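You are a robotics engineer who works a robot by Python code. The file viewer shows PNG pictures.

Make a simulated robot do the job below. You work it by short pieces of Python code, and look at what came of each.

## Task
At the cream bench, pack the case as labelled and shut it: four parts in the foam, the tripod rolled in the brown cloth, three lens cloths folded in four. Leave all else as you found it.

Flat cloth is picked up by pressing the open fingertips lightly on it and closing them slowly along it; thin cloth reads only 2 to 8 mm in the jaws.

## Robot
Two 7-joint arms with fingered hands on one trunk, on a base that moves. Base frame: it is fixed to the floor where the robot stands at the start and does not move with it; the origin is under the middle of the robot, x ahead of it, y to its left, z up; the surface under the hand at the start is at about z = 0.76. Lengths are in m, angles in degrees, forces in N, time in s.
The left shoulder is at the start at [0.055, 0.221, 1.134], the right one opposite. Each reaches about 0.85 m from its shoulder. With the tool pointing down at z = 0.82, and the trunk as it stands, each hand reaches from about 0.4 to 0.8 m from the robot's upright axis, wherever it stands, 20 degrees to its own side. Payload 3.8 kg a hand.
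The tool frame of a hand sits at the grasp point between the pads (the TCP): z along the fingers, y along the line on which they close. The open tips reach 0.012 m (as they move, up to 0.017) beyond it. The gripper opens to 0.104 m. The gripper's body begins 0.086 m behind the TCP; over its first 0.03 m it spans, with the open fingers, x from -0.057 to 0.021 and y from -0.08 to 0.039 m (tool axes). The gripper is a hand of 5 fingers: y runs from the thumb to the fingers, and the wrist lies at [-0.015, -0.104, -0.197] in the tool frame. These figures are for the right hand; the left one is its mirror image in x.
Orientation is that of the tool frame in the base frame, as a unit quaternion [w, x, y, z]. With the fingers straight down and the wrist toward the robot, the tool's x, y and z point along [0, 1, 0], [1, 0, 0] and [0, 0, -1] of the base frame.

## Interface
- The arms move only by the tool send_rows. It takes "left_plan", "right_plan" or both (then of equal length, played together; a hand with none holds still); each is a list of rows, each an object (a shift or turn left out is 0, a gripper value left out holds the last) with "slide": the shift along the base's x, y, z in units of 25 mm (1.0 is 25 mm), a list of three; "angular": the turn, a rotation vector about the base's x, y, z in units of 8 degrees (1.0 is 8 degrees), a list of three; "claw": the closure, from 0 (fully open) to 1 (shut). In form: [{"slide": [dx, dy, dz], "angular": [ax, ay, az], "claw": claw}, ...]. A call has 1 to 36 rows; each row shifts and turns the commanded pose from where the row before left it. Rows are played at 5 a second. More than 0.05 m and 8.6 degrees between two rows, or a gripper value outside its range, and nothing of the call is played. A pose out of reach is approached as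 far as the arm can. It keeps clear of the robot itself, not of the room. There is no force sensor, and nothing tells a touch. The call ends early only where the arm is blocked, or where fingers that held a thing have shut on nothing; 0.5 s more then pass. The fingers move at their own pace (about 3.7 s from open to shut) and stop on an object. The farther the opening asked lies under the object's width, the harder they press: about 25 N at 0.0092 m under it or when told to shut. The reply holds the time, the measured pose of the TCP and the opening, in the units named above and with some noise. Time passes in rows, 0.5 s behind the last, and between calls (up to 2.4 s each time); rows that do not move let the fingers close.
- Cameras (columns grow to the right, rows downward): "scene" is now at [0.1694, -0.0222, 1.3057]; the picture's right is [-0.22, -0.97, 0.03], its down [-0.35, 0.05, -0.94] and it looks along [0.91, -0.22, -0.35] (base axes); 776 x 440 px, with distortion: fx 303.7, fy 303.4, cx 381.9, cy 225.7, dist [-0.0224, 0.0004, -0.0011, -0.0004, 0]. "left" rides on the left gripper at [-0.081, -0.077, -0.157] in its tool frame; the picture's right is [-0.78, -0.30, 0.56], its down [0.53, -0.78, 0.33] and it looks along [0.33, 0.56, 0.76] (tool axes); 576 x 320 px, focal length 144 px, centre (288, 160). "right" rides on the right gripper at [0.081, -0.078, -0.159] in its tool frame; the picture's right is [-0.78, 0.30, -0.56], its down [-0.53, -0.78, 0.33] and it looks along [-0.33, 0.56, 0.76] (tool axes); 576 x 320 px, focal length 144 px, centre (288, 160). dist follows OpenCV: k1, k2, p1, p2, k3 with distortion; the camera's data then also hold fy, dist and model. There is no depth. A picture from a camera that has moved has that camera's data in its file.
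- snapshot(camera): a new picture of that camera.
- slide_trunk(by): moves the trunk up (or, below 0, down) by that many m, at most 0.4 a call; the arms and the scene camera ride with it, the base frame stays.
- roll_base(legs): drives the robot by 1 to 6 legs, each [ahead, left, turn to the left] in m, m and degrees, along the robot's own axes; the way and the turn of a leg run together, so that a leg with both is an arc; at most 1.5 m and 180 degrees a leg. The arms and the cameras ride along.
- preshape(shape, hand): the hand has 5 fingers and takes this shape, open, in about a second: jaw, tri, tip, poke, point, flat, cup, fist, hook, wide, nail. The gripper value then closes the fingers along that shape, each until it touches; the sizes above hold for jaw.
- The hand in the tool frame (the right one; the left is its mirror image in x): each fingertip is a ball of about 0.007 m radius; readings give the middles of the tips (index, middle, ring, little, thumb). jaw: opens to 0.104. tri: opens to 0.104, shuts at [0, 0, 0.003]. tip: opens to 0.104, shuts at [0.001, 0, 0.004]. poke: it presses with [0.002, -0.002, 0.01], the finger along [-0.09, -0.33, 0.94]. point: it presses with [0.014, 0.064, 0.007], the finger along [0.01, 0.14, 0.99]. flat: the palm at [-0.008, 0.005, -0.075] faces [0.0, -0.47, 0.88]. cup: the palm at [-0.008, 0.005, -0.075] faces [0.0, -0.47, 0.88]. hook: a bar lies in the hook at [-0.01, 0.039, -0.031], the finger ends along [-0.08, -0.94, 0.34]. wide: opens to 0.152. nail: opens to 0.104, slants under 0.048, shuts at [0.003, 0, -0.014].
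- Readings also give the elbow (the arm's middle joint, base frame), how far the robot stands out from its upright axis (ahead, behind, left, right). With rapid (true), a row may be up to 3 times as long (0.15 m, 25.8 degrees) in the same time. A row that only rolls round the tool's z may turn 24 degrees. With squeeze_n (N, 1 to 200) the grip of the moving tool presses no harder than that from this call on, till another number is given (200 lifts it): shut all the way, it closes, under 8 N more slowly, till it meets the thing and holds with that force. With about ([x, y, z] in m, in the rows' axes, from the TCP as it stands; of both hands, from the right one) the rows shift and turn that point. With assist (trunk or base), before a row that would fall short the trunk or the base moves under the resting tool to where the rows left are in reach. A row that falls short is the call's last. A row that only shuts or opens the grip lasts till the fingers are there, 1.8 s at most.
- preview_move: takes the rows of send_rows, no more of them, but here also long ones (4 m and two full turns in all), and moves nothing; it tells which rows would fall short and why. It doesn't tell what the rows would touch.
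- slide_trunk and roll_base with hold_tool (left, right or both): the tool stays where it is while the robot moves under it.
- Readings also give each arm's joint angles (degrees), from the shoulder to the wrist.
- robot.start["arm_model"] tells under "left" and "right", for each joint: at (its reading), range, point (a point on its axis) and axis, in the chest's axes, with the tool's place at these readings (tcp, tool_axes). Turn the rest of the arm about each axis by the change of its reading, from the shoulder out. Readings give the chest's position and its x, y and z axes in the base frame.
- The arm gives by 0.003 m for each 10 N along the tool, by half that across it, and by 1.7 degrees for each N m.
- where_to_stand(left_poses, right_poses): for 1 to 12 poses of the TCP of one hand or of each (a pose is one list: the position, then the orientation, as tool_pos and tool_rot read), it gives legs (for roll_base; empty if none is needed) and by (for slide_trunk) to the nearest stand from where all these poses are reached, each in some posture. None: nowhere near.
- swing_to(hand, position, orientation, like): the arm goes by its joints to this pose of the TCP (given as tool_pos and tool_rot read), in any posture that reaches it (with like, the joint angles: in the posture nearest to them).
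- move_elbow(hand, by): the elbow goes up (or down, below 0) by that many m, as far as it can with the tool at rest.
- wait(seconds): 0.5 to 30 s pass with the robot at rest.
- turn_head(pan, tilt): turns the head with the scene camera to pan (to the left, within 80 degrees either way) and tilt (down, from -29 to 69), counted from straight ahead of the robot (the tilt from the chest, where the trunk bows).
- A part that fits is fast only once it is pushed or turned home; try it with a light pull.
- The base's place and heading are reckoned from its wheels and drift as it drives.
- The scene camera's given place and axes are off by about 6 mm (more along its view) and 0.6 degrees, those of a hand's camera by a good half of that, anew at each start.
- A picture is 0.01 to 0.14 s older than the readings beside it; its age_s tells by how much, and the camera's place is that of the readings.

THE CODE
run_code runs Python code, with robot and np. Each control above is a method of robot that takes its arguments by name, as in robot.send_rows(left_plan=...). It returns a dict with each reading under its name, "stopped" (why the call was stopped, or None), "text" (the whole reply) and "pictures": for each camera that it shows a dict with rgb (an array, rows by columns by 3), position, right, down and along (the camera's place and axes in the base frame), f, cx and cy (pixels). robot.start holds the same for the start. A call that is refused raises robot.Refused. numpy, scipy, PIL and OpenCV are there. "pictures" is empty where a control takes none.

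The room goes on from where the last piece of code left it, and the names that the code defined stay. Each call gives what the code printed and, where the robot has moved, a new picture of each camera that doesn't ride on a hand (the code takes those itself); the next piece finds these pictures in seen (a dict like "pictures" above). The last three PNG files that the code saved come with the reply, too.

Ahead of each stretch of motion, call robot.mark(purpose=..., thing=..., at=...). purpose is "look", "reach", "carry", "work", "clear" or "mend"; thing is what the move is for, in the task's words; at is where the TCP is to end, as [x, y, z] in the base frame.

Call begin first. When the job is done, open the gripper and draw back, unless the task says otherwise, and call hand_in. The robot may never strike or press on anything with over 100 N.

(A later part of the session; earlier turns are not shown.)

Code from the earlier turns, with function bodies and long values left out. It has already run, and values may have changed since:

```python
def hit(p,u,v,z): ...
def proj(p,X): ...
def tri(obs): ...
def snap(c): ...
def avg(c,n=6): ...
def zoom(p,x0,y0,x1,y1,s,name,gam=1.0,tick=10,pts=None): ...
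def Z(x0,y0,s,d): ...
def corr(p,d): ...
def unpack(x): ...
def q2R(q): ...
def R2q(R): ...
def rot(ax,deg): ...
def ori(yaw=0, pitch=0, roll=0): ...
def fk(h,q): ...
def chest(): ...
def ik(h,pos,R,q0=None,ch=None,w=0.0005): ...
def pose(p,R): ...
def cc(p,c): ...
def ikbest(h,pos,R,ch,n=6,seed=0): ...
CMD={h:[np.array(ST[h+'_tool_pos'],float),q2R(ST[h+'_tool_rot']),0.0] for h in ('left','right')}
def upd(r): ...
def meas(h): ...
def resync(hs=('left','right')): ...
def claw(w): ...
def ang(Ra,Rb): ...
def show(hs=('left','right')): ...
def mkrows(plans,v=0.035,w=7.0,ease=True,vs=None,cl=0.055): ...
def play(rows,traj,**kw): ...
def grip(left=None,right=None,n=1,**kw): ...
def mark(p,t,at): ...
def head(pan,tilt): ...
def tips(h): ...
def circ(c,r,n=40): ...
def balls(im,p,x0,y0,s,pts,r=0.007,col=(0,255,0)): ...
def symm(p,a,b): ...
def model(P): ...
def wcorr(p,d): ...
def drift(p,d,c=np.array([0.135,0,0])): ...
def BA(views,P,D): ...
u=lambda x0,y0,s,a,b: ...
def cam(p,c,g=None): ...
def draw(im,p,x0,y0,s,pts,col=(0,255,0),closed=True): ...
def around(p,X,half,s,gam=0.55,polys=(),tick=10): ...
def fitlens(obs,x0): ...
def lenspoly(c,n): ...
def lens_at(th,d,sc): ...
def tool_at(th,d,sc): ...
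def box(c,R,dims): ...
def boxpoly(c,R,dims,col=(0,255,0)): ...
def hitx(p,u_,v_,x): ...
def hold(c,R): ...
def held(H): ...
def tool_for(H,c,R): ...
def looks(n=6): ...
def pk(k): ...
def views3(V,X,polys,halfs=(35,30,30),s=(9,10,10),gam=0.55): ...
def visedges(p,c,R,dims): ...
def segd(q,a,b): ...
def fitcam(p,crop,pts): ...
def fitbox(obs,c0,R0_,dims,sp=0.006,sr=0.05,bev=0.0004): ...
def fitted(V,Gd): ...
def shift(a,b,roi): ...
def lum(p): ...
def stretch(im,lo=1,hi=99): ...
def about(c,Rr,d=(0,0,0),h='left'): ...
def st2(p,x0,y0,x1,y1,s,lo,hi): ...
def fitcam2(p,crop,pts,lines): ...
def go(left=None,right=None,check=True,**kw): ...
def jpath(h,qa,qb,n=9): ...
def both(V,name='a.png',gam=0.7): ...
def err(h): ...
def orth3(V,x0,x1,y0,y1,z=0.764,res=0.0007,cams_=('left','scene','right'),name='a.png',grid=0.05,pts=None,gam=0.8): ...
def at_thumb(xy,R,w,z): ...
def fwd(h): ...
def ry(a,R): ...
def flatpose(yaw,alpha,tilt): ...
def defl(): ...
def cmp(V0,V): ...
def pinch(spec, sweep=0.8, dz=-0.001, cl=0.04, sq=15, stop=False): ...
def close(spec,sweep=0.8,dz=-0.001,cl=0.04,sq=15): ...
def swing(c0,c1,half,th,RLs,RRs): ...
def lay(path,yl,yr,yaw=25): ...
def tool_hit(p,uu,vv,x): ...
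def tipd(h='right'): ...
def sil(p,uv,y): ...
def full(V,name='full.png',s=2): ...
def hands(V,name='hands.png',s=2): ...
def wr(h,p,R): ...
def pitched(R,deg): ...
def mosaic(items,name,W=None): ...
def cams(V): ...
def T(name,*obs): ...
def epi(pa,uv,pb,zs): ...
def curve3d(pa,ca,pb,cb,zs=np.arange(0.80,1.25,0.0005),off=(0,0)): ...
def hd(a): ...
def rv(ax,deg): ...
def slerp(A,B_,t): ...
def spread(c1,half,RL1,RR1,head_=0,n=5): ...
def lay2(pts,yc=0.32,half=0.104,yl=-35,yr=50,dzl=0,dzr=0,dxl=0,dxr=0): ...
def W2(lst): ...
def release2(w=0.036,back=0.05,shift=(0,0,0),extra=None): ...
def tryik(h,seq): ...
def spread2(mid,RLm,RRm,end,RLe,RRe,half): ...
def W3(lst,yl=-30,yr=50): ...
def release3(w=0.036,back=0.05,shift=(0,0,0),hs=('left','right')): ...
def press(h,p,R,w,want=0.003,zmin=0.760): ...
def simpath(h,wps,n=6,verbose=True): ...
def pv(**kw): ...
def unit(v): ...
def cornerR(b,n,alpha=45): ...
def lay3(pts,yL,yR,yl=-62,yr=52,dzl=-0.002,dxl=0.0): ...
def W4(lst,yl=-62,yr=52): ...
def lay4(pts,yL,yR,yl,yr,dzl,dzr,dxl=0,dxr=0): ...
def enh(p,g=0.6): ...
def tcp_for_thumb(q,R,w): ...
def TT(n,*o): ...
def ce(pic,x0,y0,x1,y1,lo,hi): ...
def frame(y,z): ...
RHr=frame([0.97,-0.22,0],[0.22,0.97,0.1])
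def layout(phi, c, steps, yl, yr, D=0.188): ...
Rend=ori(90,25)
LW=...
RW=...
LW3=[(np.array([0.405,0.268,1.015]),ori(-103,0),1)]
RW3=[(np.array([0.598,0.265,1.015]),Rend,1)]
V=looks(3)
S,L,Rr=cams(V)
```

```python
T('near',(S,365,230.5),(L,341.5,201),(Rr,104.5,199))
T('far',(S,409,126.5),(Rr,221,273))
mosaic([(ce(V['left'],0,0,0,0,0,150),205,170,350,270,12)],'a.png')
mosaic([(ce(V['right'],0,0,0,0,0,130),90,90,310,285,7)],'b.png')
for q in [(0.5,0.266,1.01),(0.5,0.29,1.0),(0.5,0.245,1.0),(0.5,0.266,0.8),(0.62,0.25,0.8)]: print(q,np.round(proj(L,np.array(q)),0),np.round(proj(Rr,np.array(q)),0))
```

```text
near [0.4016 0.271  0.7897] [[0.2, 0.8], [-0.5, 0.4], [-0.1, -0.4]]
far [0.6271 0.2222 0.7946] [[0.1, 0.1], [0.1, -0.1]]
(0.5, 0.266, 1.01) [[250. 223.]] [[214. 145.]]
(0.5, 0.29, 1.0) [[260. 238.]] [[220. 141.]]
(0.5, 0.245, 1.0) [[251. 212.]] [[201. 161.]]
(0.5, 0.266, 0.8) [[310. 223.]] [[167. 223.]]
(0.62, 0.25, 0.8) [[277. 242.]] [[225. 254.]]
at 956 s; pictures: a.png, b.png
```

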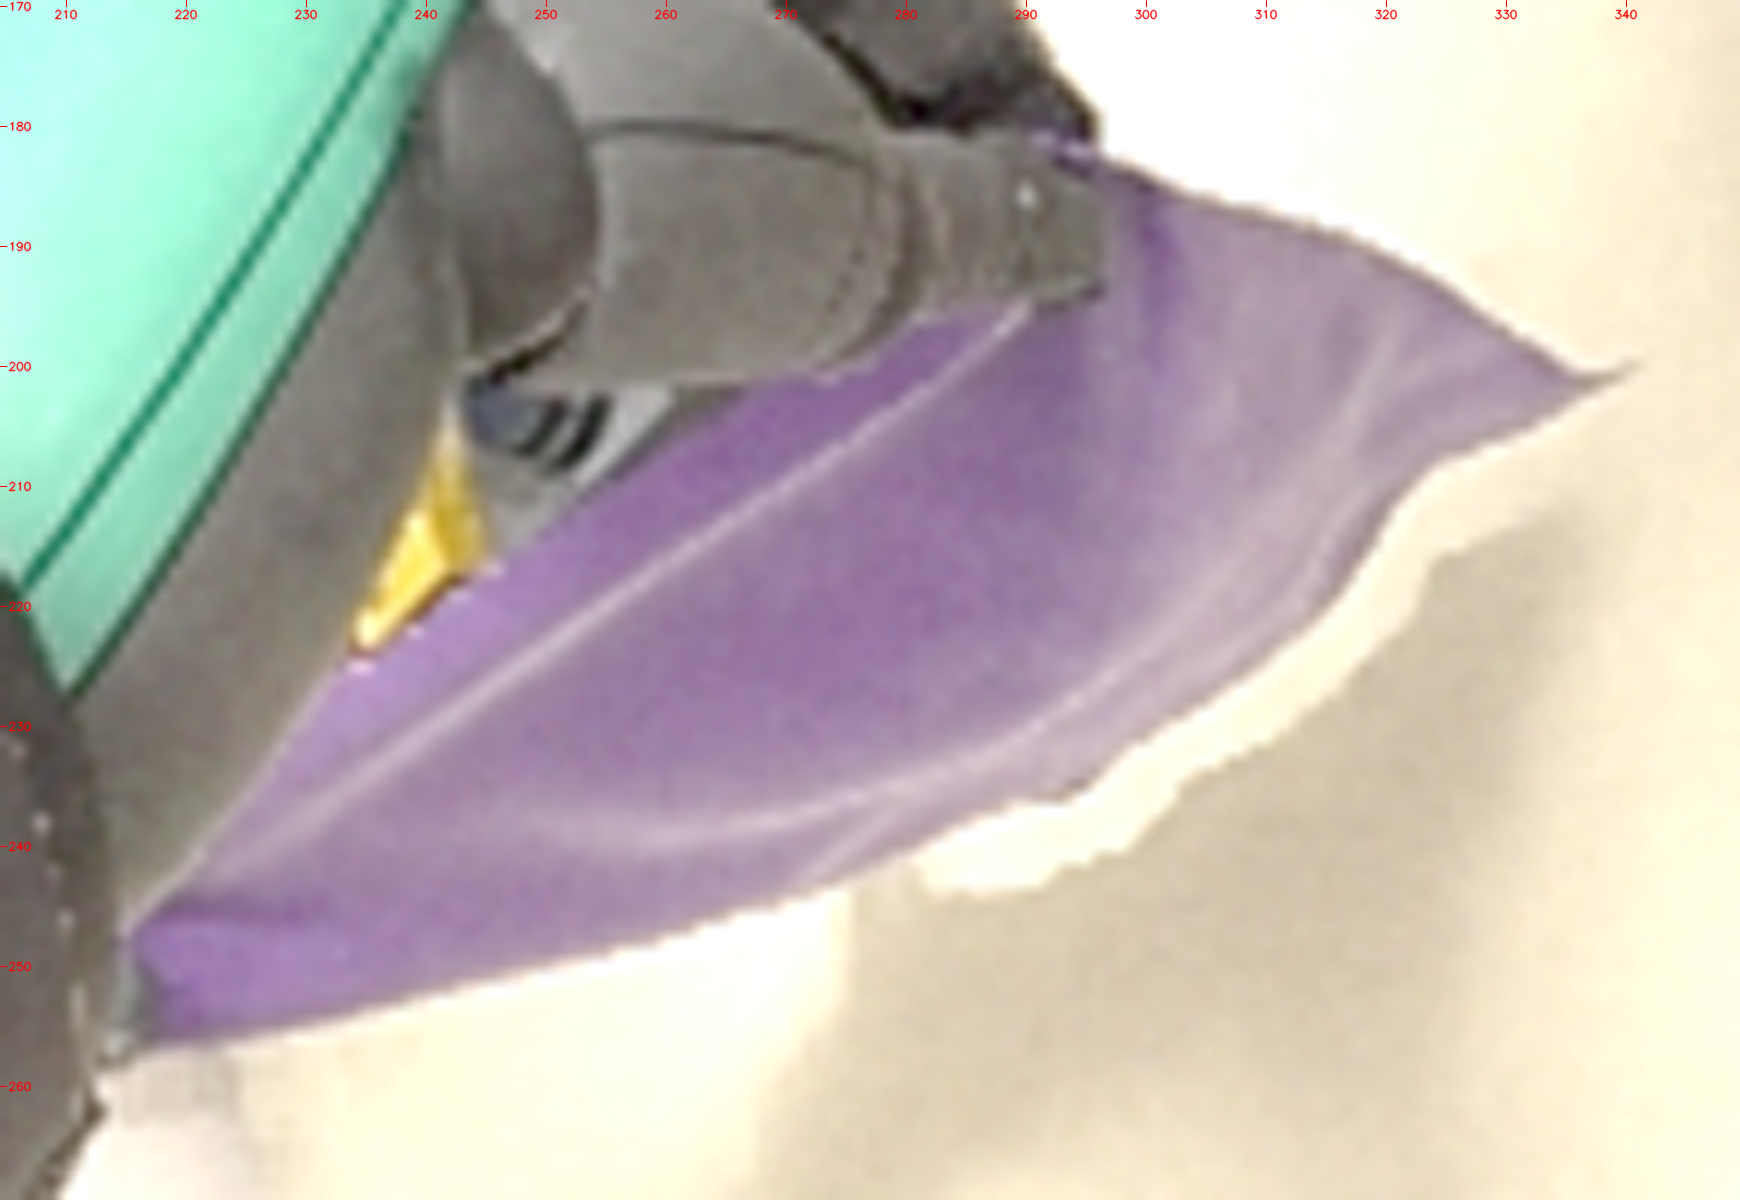

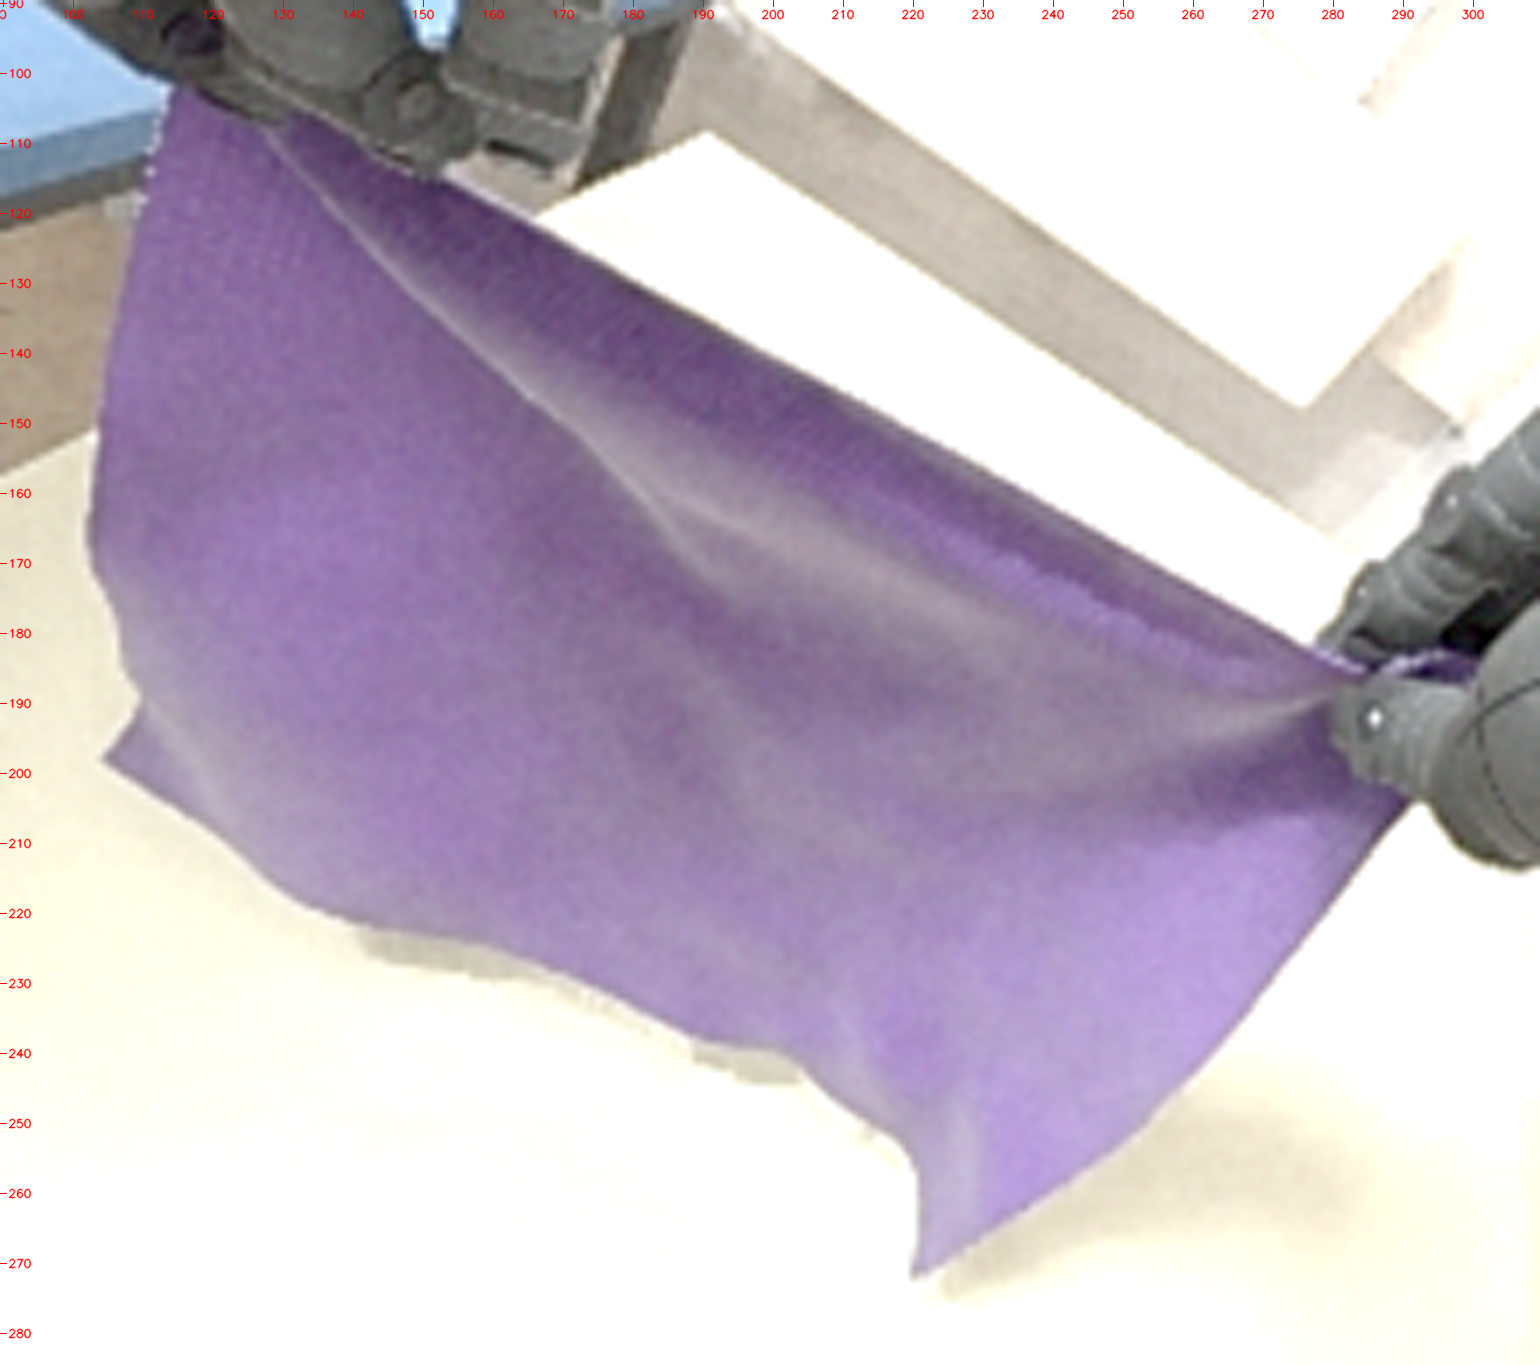

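```python
def sw(lst,yl=-105,yr=90):
    return [(np.array(r[0:3]),ori(yl,r[6]),1) for r in lst],[(np.array(r[3:6]),ori(yr,r[7]),1) for r in lst]
lst=[(0.403,0.295,0.987,0.596,0.293,0.985,0,25),(0.401,0.368,0.935,0.594,0.366,0.932,-5,25),(0.400,0.445,0.866,0.593,0.443,0.863,-10,25)]
LW,RW=sw(lst)
mark('work','purple lens cloth: first fold',LW[-1][0])
go(left=LW,right=RW,v=0.012)
V=looks(3); S,L,Rr=cams(V)
show(['right','left'])
mosaic([(V['scene'],200,60,440,260,5)],'a.png'); hands(V)
```

```text
t 961.0 stopped None
right [0.5914 0.4432 0.8629] err [-1.6  0.2 -0.1] ang 0.8 open 0.0 q [74.6, -4.0, -71.9, 50.8, 108.9, -46.1, -60.8] elb [0.3821, 0.027, 1.0222]
left [0.4006 0.4445 0.8649] err [ 0.6 -0.5 -1.1] ang 0.4 open 0.0 q [78.6, 83.6, -79.1, 126.4, -72.5, 71.7, 112.4] elb [0.1719, 0.7071, 1.117]
at 961 s; pictures: scene, a.png, hands.png
```

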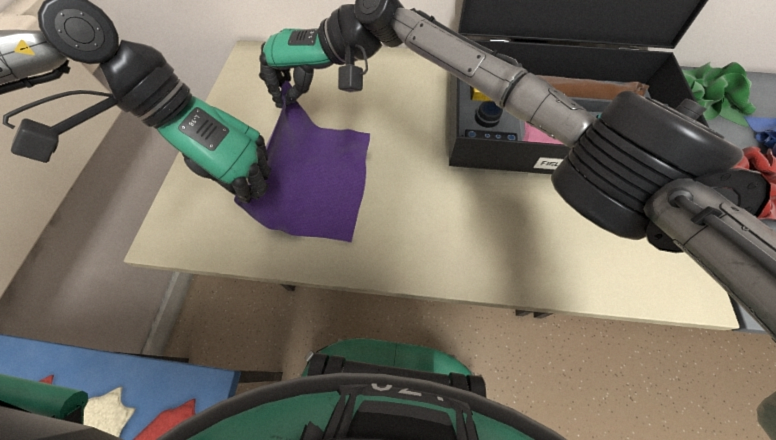

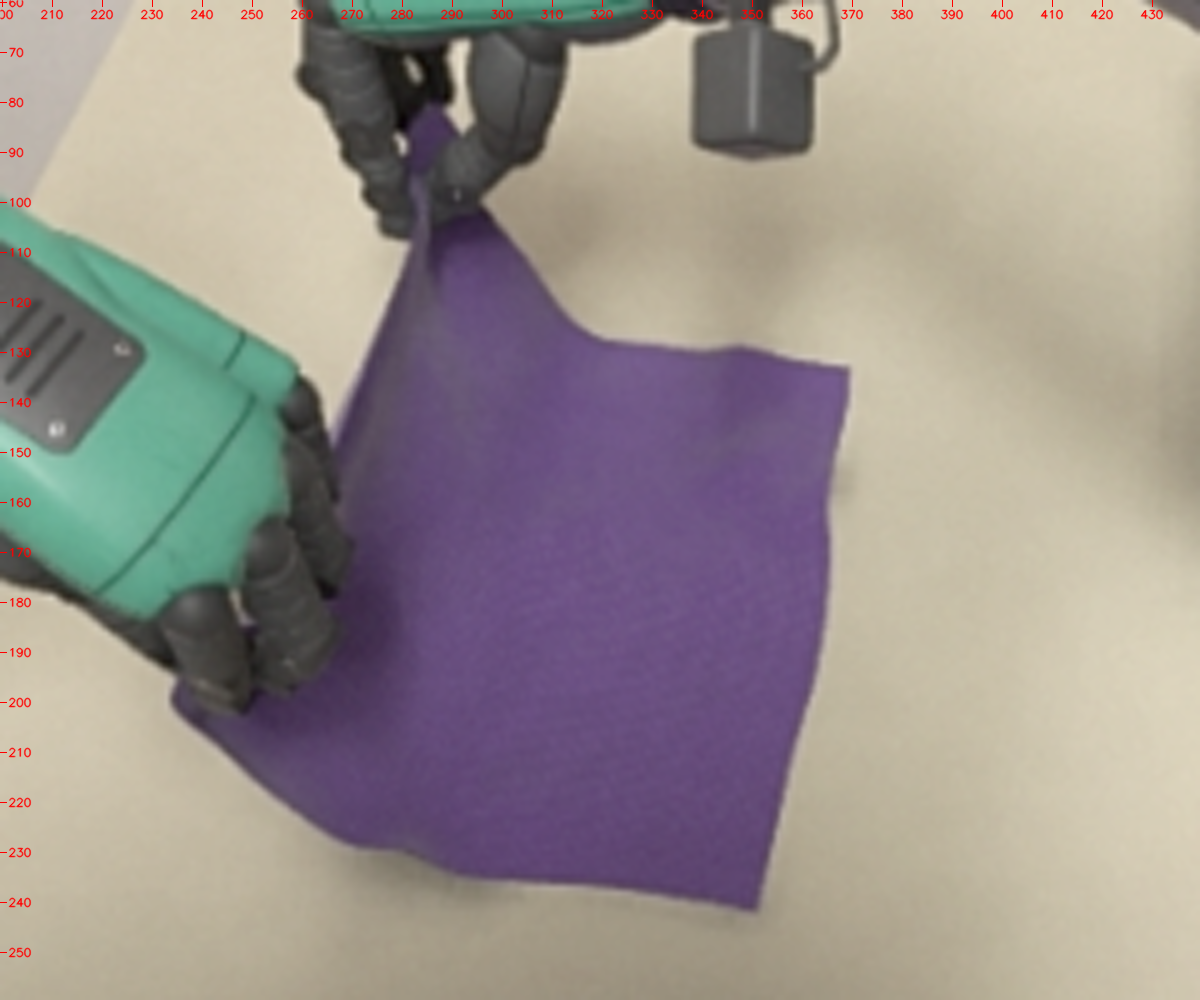

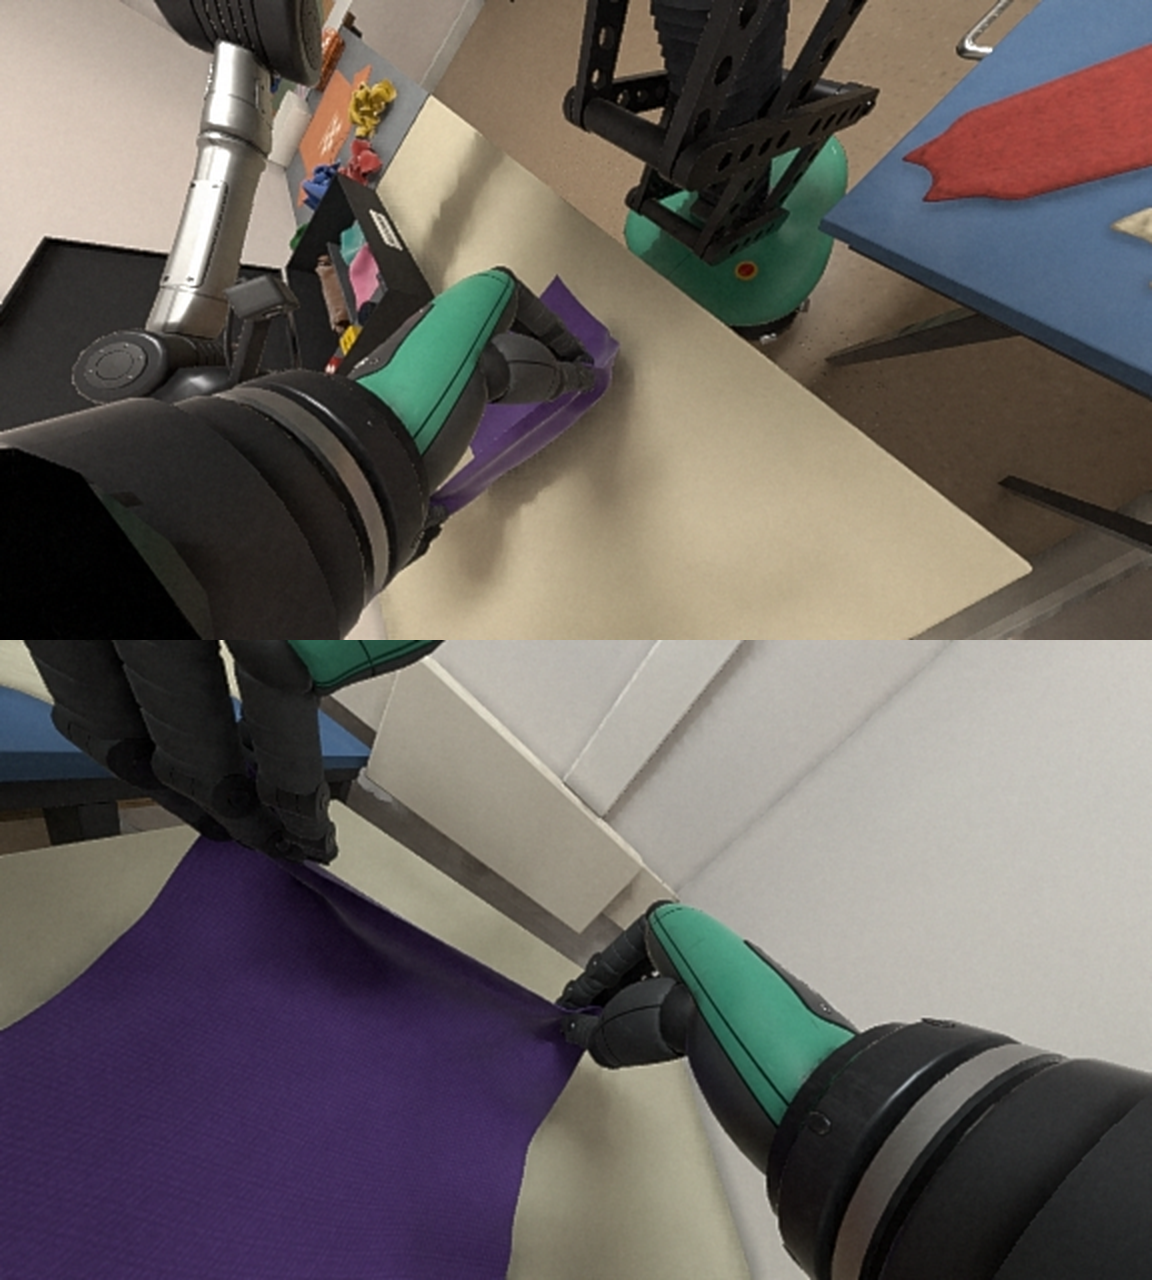

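```python
for uv in [(351.3,241.7),(369.5,133),(365.5,178),(320,237),(293,234.5),(340,130),(320,127.5)]: print(uv,hit(S,*uv,0.764))
T('near',(S,351.3,241.7),(L,278.5,138))
mosaic([(ce(V['left'],0,0,0,0,0,150),205,130,330,270,7),(ce(V['right'],0,0,0,0,0,110),130,90,310,220,6)],'a.png')
print(tips('right')); print(tips('left'))
T('Ktip',(S,286,80),(Rr,299,184))
```

```text
(351.3, 241.7) [0.3912 0.2948 0.764 ]
(369.5, 133) [0.6305 0.3007 0.764 ]
(365.5, 178) [0.521  0.2914 0.764 ]
(320, 237) [0.393  0.3488 0.764 ]
(293, 234.5) [0.3918 0.3955 0.764 ]
(340, 130) [0.6316 0.3616 0.764 ]
(320, 127.5) [0.6336 0.4038 0.764 ]
near [0.3918 0.2948 0.7636] [[0.1, -0.2], [0.1, -0.1]]
[[0.5857 0.4453 0.8612]
 [0.6036 0.4495 0.8591]
 [0.6192 0.4426 0.8621]
 [0.6334 0.4405 0.8746]
 [0.5958 0.4389 0.8586]]
[[0.3981 0.4404 0.8591]
 [0.4102 0.4378 0.8586]
 [0.4284 0.4378 0.8643]
 [0.4411 0.4299 0.8776]
 [0.4051 0.4492 0.8621]]
Ktip [0.5923 0.4205 0.899 ] [[1.1, 4.3], [5.6, -1.8]]
at 961 s; pictures: a.png
```

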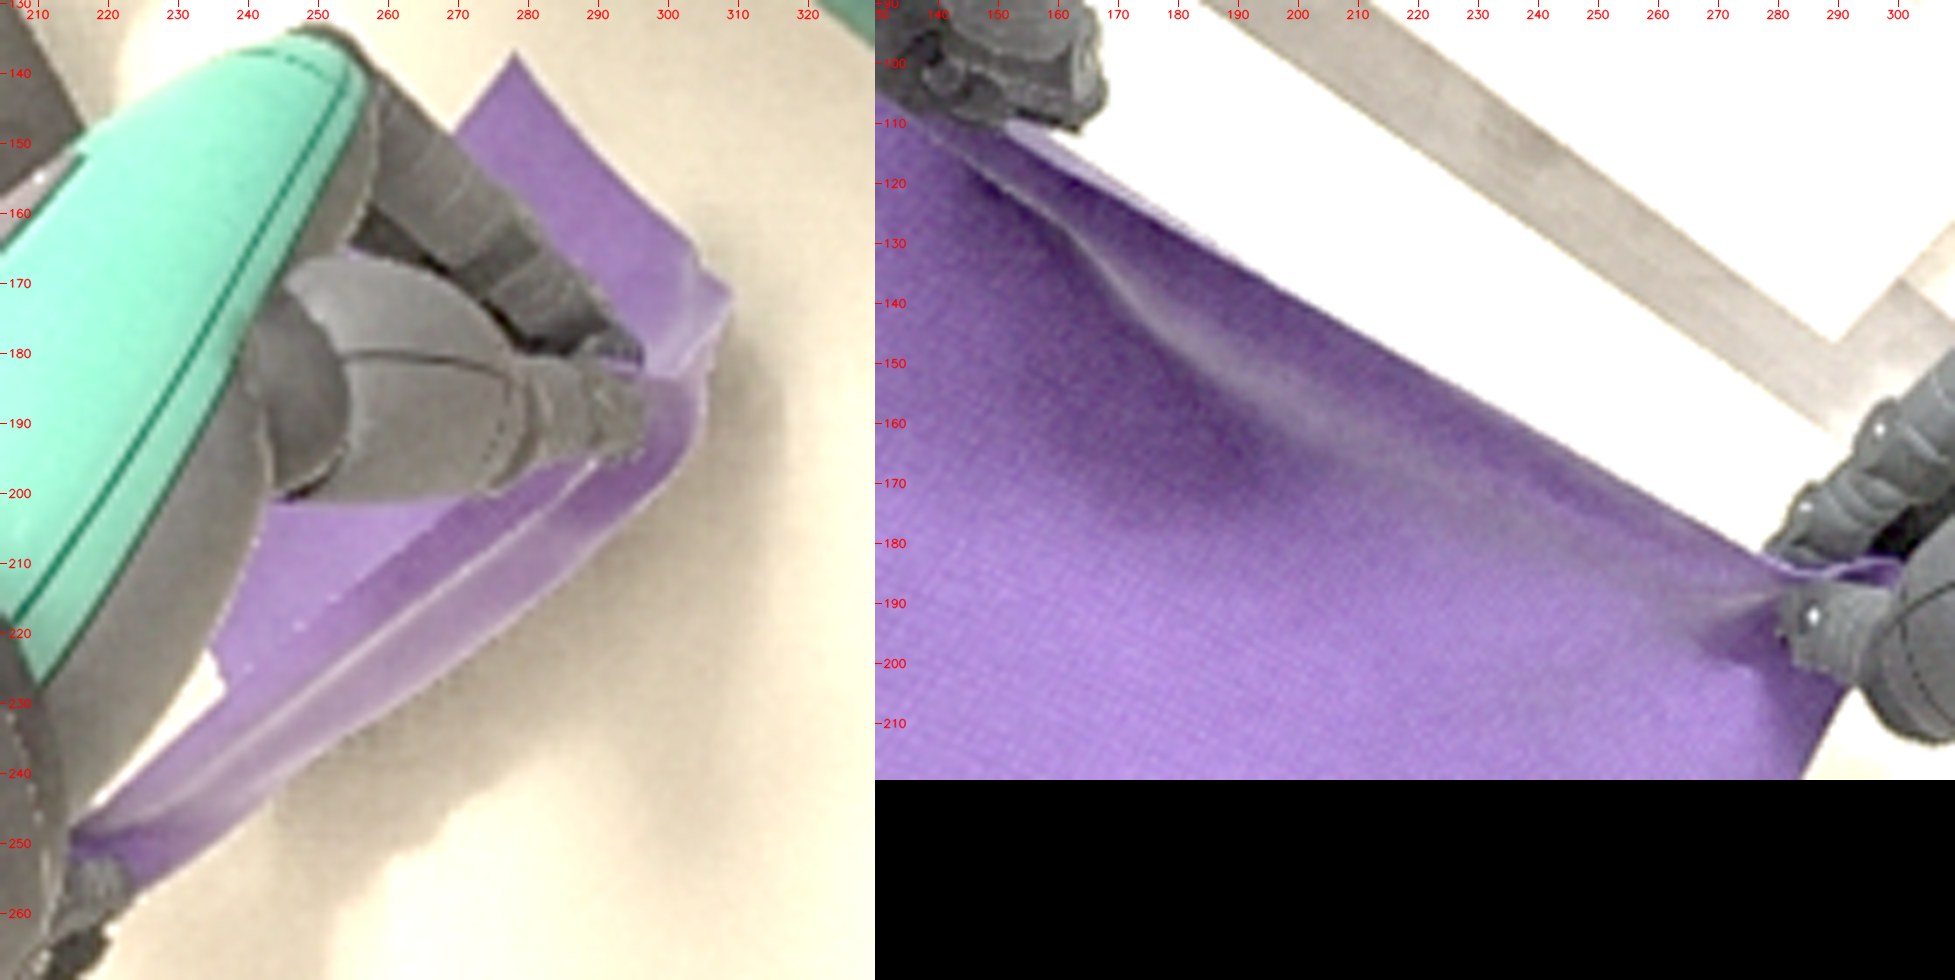

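```python
lst=[(0.403,0.428,0.85,0.595,0.430,0.848,-15,25),(0.407,0.384,0.823,0.599,0.388,0.821,-22,24),(0.410,0.343,0.800,0.602,0.349,0.799,-27,23),(0.411,0.324,0.791,0.603,0.331,0.790,-28,23)]
LW,RW=sw(lst,yl=-107,yr=92)
mark('work','purple lens cloth: first fold',LW[-1][0])
go(left=LW,right=RW,v=0.008)
V=looks(3); S,L,Rr=cams(V)
show(['right','left'])
mosaic([(enh(V['scene'],0.7),260,90,410,260,7)],'a.png')
mosaic([(enh(V['left'],0.7),205,130,360,280,6),(enh(V['right'],0.7),100,80,320,260,4.5)],'b.png')
```

```text
t 965.1 stopped None
right [0.603  0.331  0.7908] err [0.  0.  0.8] ang 0.4 open 0.0 q [70.4, 10.3, -75.9, 55.3, 119.9, -49.6, -75.5] elb [0.376, -0.0451, 0.9989]
left [0.411  0.324  0.7892] err [ 0.   0.  -1.8] ang 0.4 open 0.0 q [78.3, 50.0, -90.5, 123.5, -105.6, 76.1, 146.6] elb [0.31, 0.6252, 1.058]
at 965 s; pictures: scene, a.png, b.png
```

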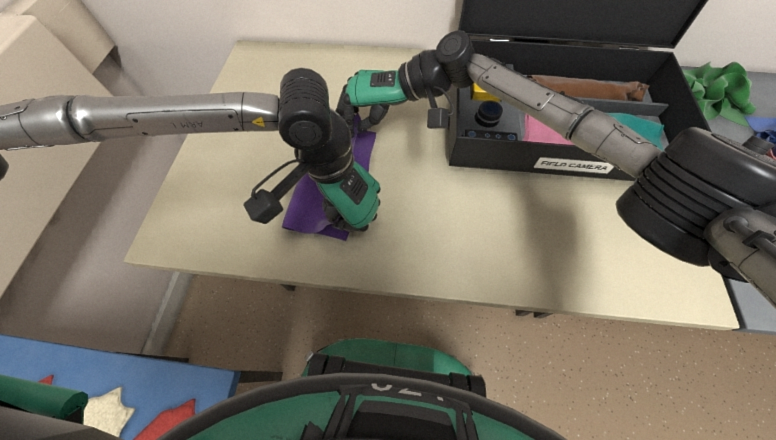

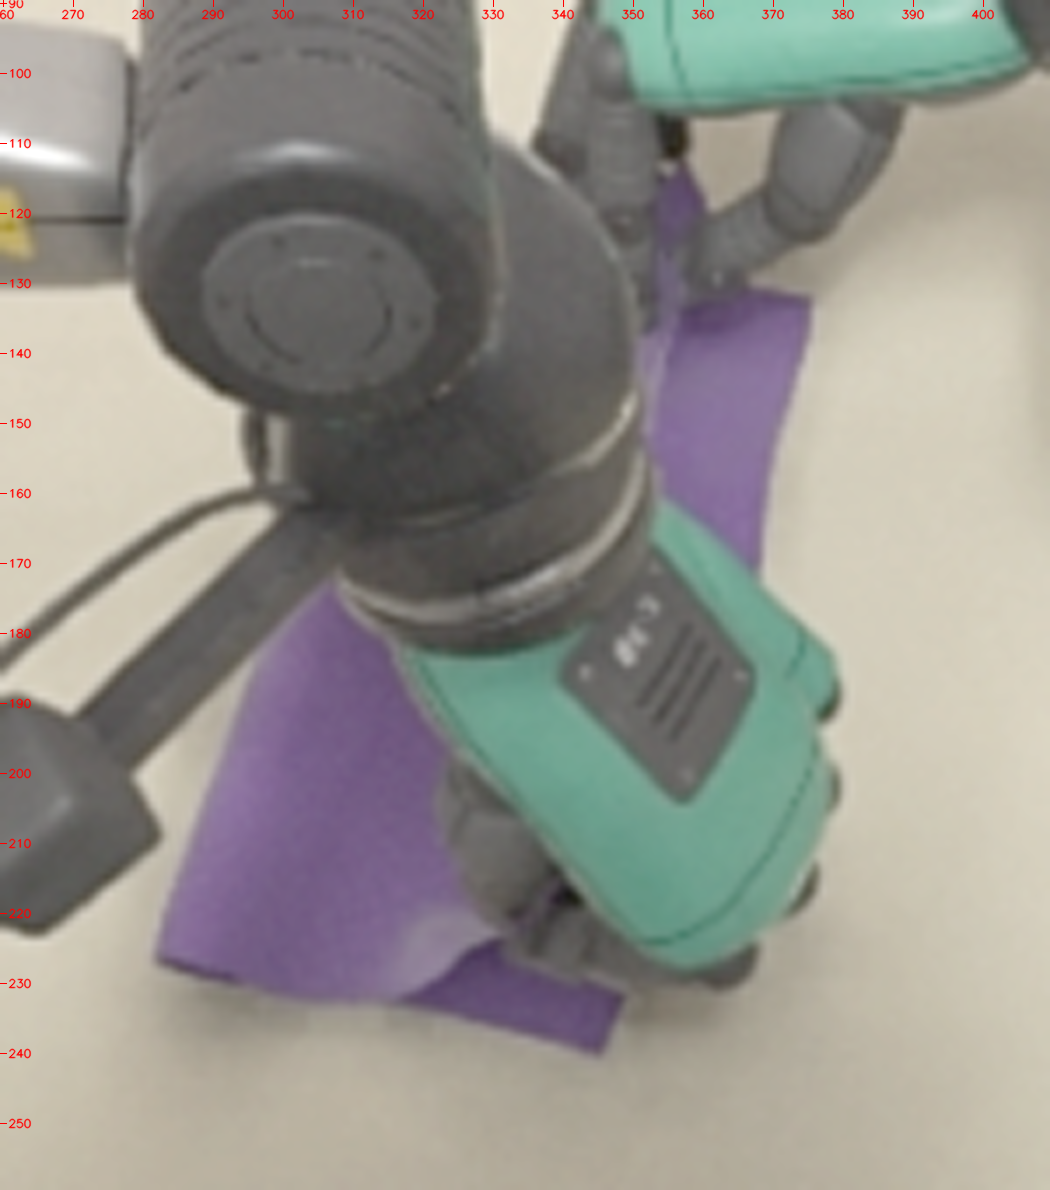

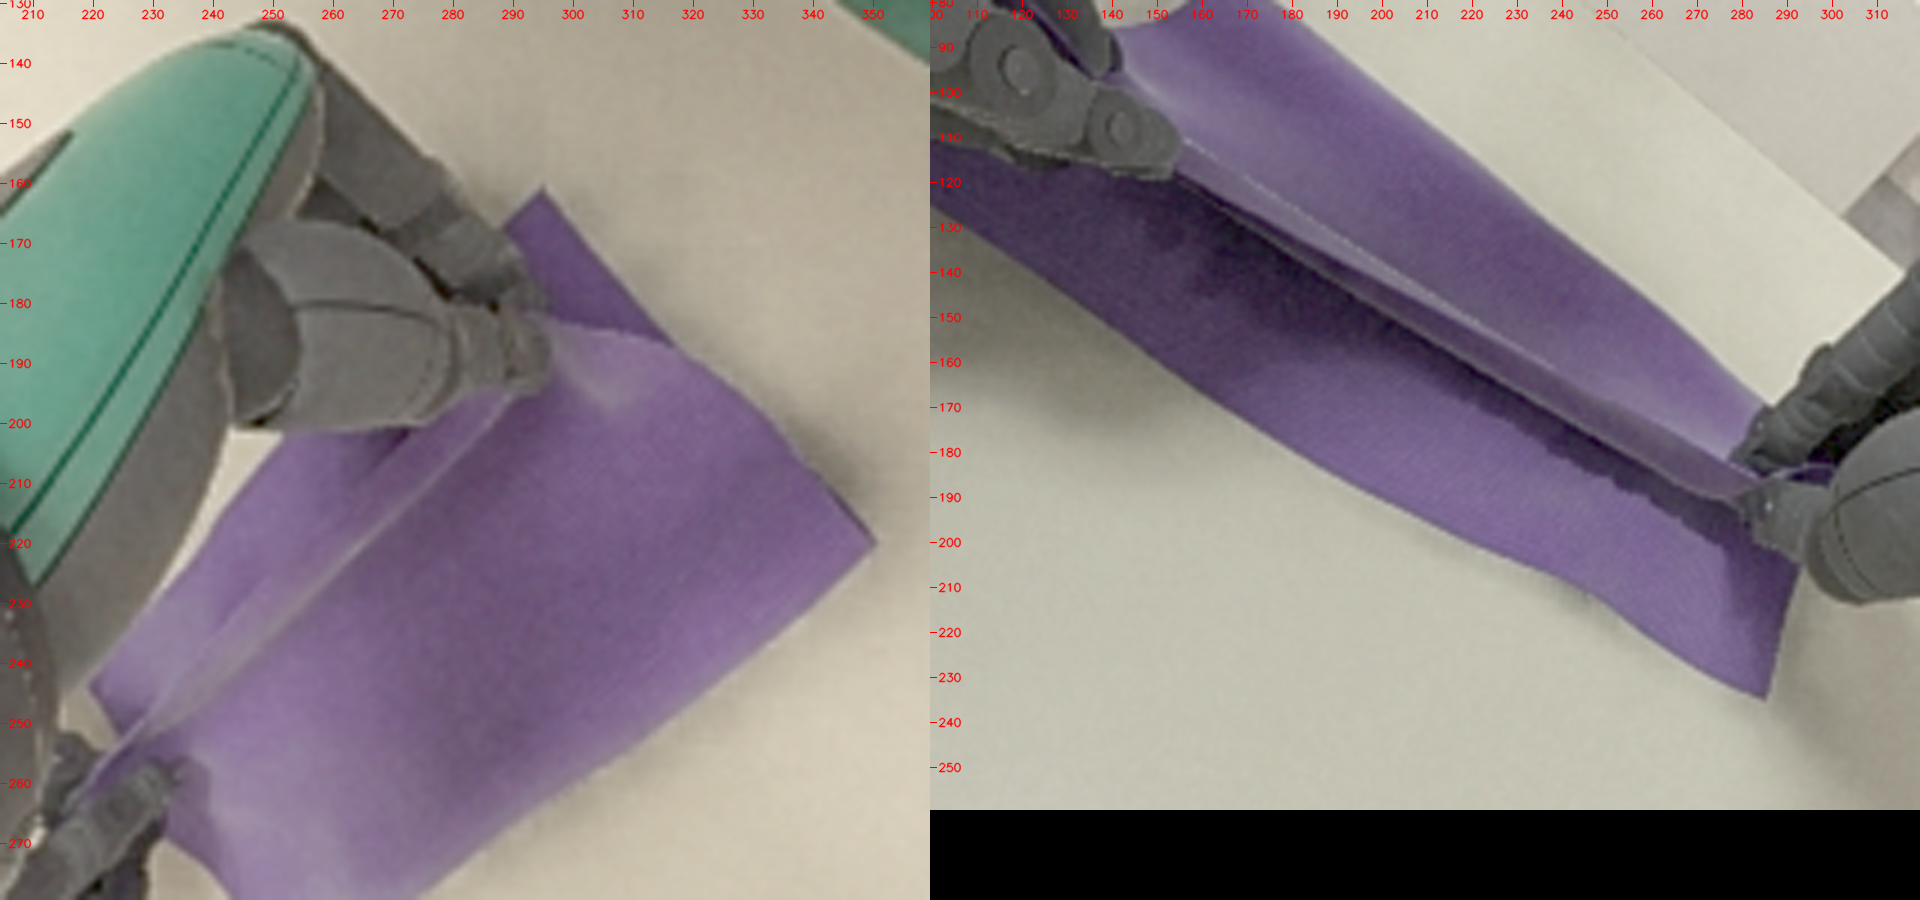

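```python
T('near',(S,345.5,240),(L,295,160.5))
T('far',(S,375.6,132),(Rr,285.5,235),(L,219,244))
T('foldnear',(S,282,226.5),(L,350.5,220))
print(hit(S,368,168,0.764),[np.round(hit(L,*uv,0.775),3) for uv in [(350.5,220),(320,246),(293,265),(275,278)]])
print(tips('left'));print(tips('right'))
```

```text
near [0.3893 0.3036 0.7709] [[-0.2, 0.4], [-0.5, 0.3]]
far [0.6352 0.2877 0.7614] [[0.6, 0.6], [0.8, -0.6], [0.2, 0.3]]
foldnear [0.3923 0.4064 0.7906] [[-0.1, 0.1], [-0.1, -0.0]]
[0.5439 0.2902 0.764 ] [array([0.397, 0.412, 0.775]), array([0.457, 0.411, 0.775]), array([0.516, 0.406, 0.775]), array([0.561, 0.402, 0.775])]
[[0.409  0.322  0.7823]
 [0.4219 0.3191 0.7825]
 [0.4379 0.3157 0.7905]
 [0.4499 0.3043 0.8001]
 [0.4158 0.3291 0.7883]]
[[0.5967 0.3325 0.7882]
 [0.615  0.3376 0.7868]
 [0.6308 0.3313 0.7899]
 [0.6451 0.33   0.8024]
 [0.6075 0.3268 0.7866]]
at 965 s; pictures: none, as the robot has not moved
```

```python
RLf=CMD['left'][1].copy(); RRf=CMD['right'][1].copy()
mark('work','purple lens cloth: first fold',[0.604,0.319,0.785])
go(left=[(np.array([0.411,0.324,0.788]),RLf,1)],right=[(np.array([0.604,0.319,0.785]),RRf,1)],v=0.006)
W=release3(hs=('right',))
pl=CMD['left'][0].copy()
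W['left']=[(pl+[0,-0.002,0.009],RLf,claw(0.034)),(pl+[-0.002,-0.02,0.015],RLf,claw(0.034)),(pl+[-0.004,-0.028,0.065],RLf,claw(0.034))]
mark('clear','purple lens cloth',W['left'][-1][0])
go(**W,v=0.012,cl=0.08)
V=looks(3); S,L,Rr=cams(V)
show(['right','left'])
mosaic([(enh(V['scene'],0.7),260,90,410,260,7)],'a.png')
mosaic([(enh(V['left'],0.7),205,150,400,320,5),(enh(V['right'],0.7),100,80,320,260,4.4)],'b.png')
```

```text
t 969.9 stopped None
right [0.6054 0.2834 0.8482] err [ 0.2 -0.6  1.2] ang 0.5 open 0.0371 q [74.3, 20.9, -74.8, 67.8, 120.2, -52.3, -68.8] elb [0.3761, -0.0989, 1.0219]
left [0.4063 0.2954 0.8518] err [-0.7 -0.6 -1.2] ang 0.4 open 0.0359 q [84.5, 45.7, -86.3, 125.9, -98.2, 82.3, 152.3] elb [0.332, 0.6091, 1.0791]
at 970 s; pictures: scene, a.png, b.png
```

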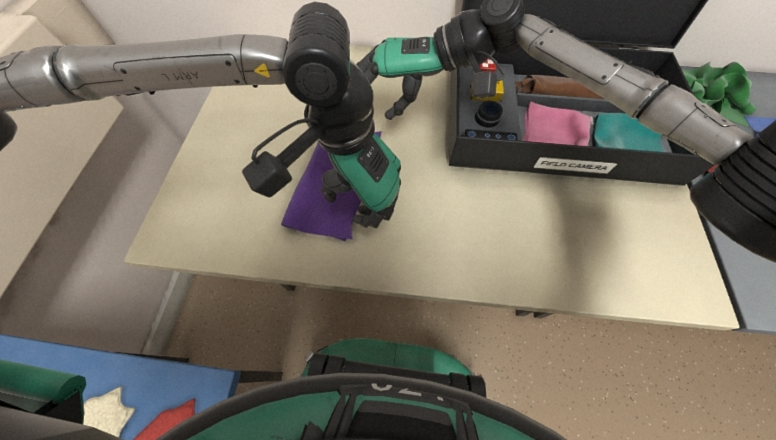

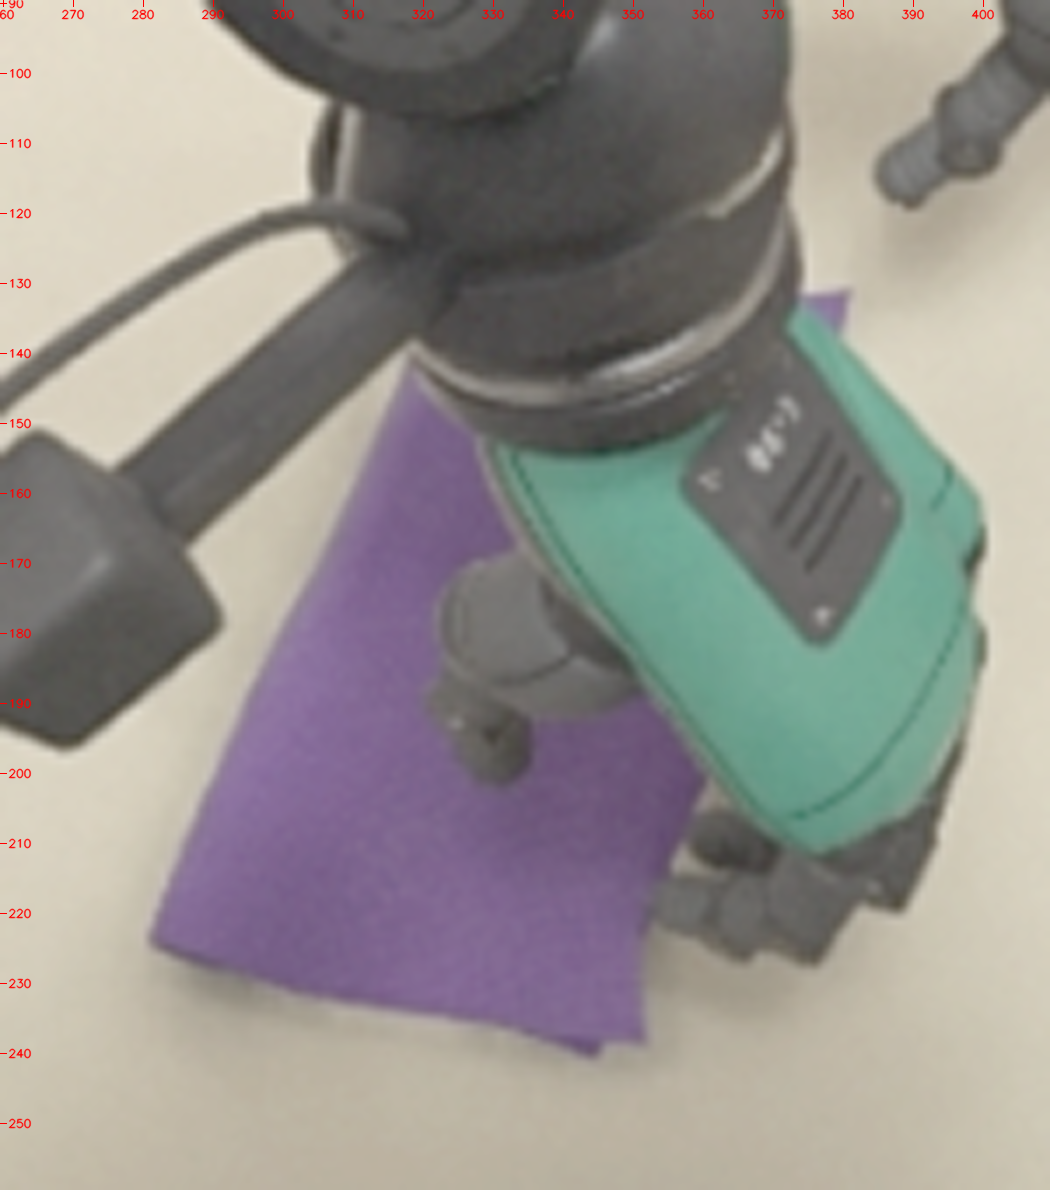

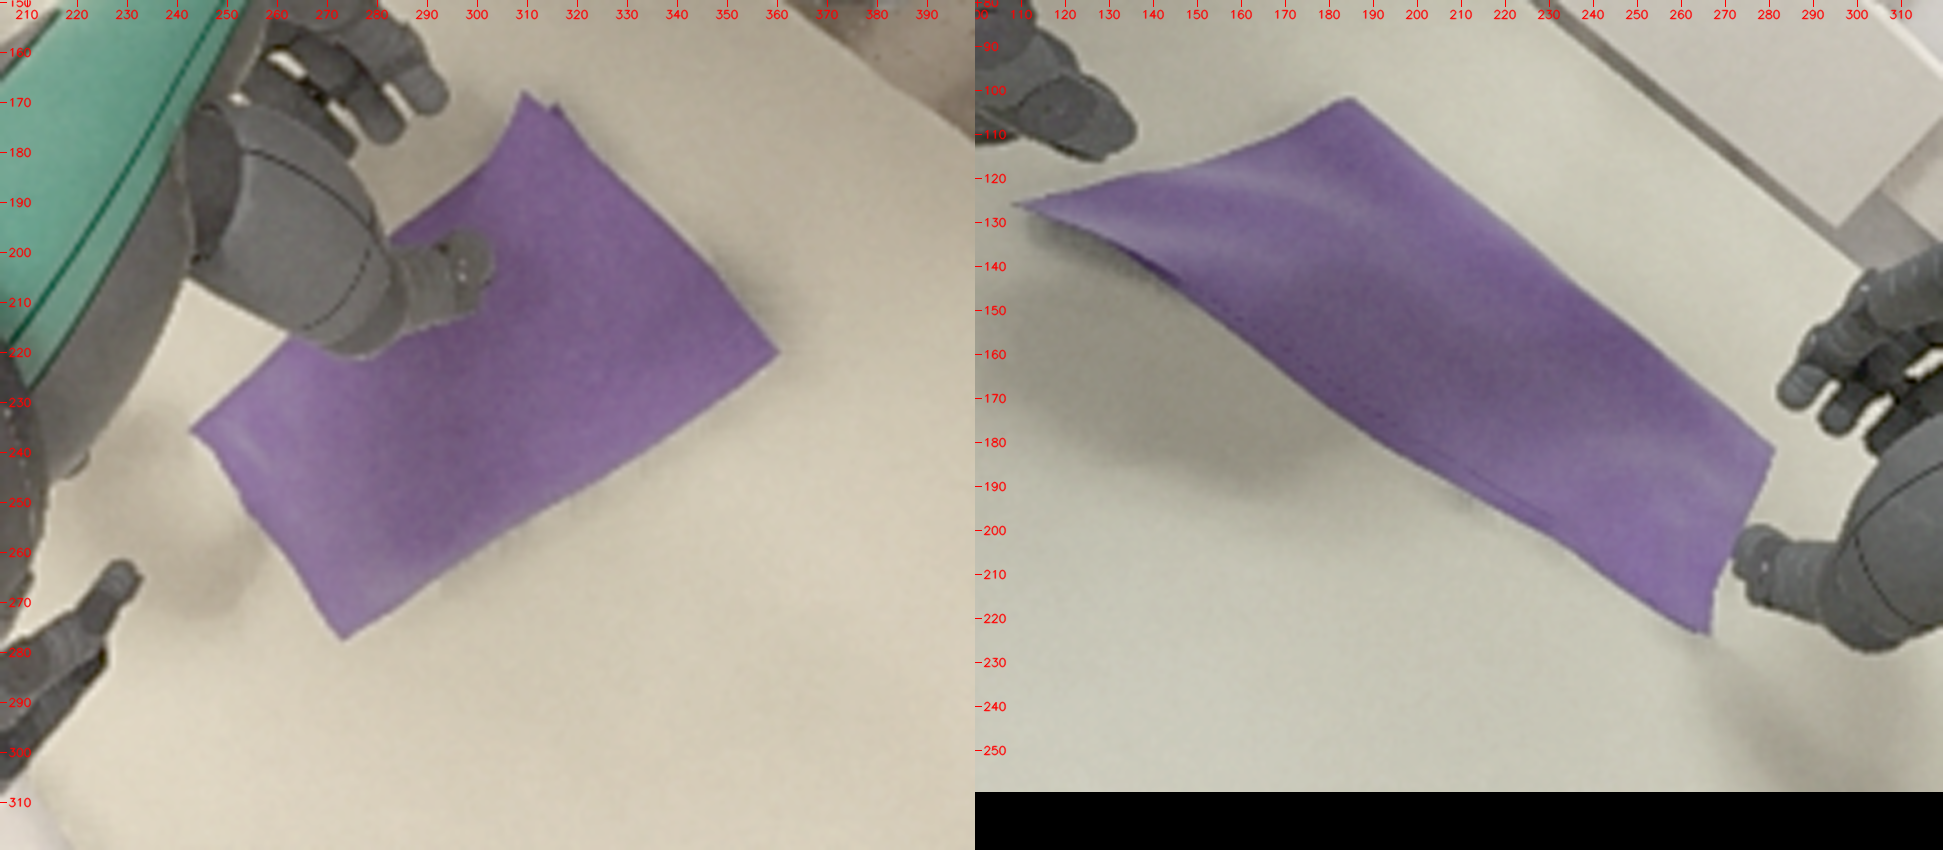

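```python
c1=T('near free',(S,352,238.5),(L,309.5,168),(Rr,108,126))
c1b=T('near free low',(S,345.3,240.3),(L,316,170))
c2=T('near fold',(S,281,224),(L,360.5,220),(Rr,184.5,101.5))
c3=T('far free',(S,381,131),(L,242.5,235.5),(Rr,266.5,224))
c4=T('far fold',(L,273.3,277.5),(Rr,281,182))
print(hit(L,243,235.5,0.767),hit(L,273.3,277.5,0.775))
RM=ori(-3,1); w=0.044
pM=np.array([0.5125,0.352,0.80])
LW=[(np.array([0.43,0.39,0.90]),ori(-90,-10),claw(0.034)),(np.array([0.50,0.535,0.925]),ori(-55,12),claw(0.034))]
RW=[(np.array([0.59,0.285,0.865]),ori(60,12),claw(w)),(np.array([0.5125,0.352,0.815]),RM,claw(w))]
print(pv(left=LW,right=RW))
simpath('left',[(p,R) for p,R,_ in LW]); simpath('right',[(p,R) for p,R,_ in RW]+[(pM-[0,0,0.035],RM)])
```

```text
near free [0.395  0.293  0.7666] [[0.5, 0.6], [-0.1, -0.0], [1.7, -0.3]]
near free low [0.3897 0.3045 0.7688] [[-0.3, 0.4], [-0.4, 0.1]]
near fold [0.4024 0.4149 0.7749] [[0.6, 0.8], [-0.0, 0.1], [0.9, -0.2]]
far free [0.6362 0.2768 0.7639] [[0.6, 0.9], [-0.1, 0.6], [0.4, -0.3]]
far fold [0.6525 0.3937 0.7571] [[0.1, -0.3], [0.2, -0.1]]
[0.6299 0.2775 0.767 ] [0.6322 0.389  0.775 ]
every row is in reach
left 
[0.43 0.39 0.9 ] [ 82.  75. -76. 126. -77.  70. 138.] 0.0 elb [0.21 0.69 1.11]
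[0.5   0.535 0.925] [ 80.  97. -79. 111. -50.  49. 121.] 0.0 elb [0.11 0.71 1.14]
[0.59  0.285 0.865] [ 87.  29. -92.  95.  69. -35.  13.] 0.0001 elb [ 0.38 -0.14  1.08]
[0.512 0.352 0.815] [ 74.  -1. -88.  90.  27. -94.  92.] 0.0001 elb [0.38 0.01 1.01]
[0.512 0.352 0.765] [ 71.  -2. -92.  85.  24. -88.  94.] 0.0 elb [0.37 0.02 0.99]
at 970 s; pictures: scene
```

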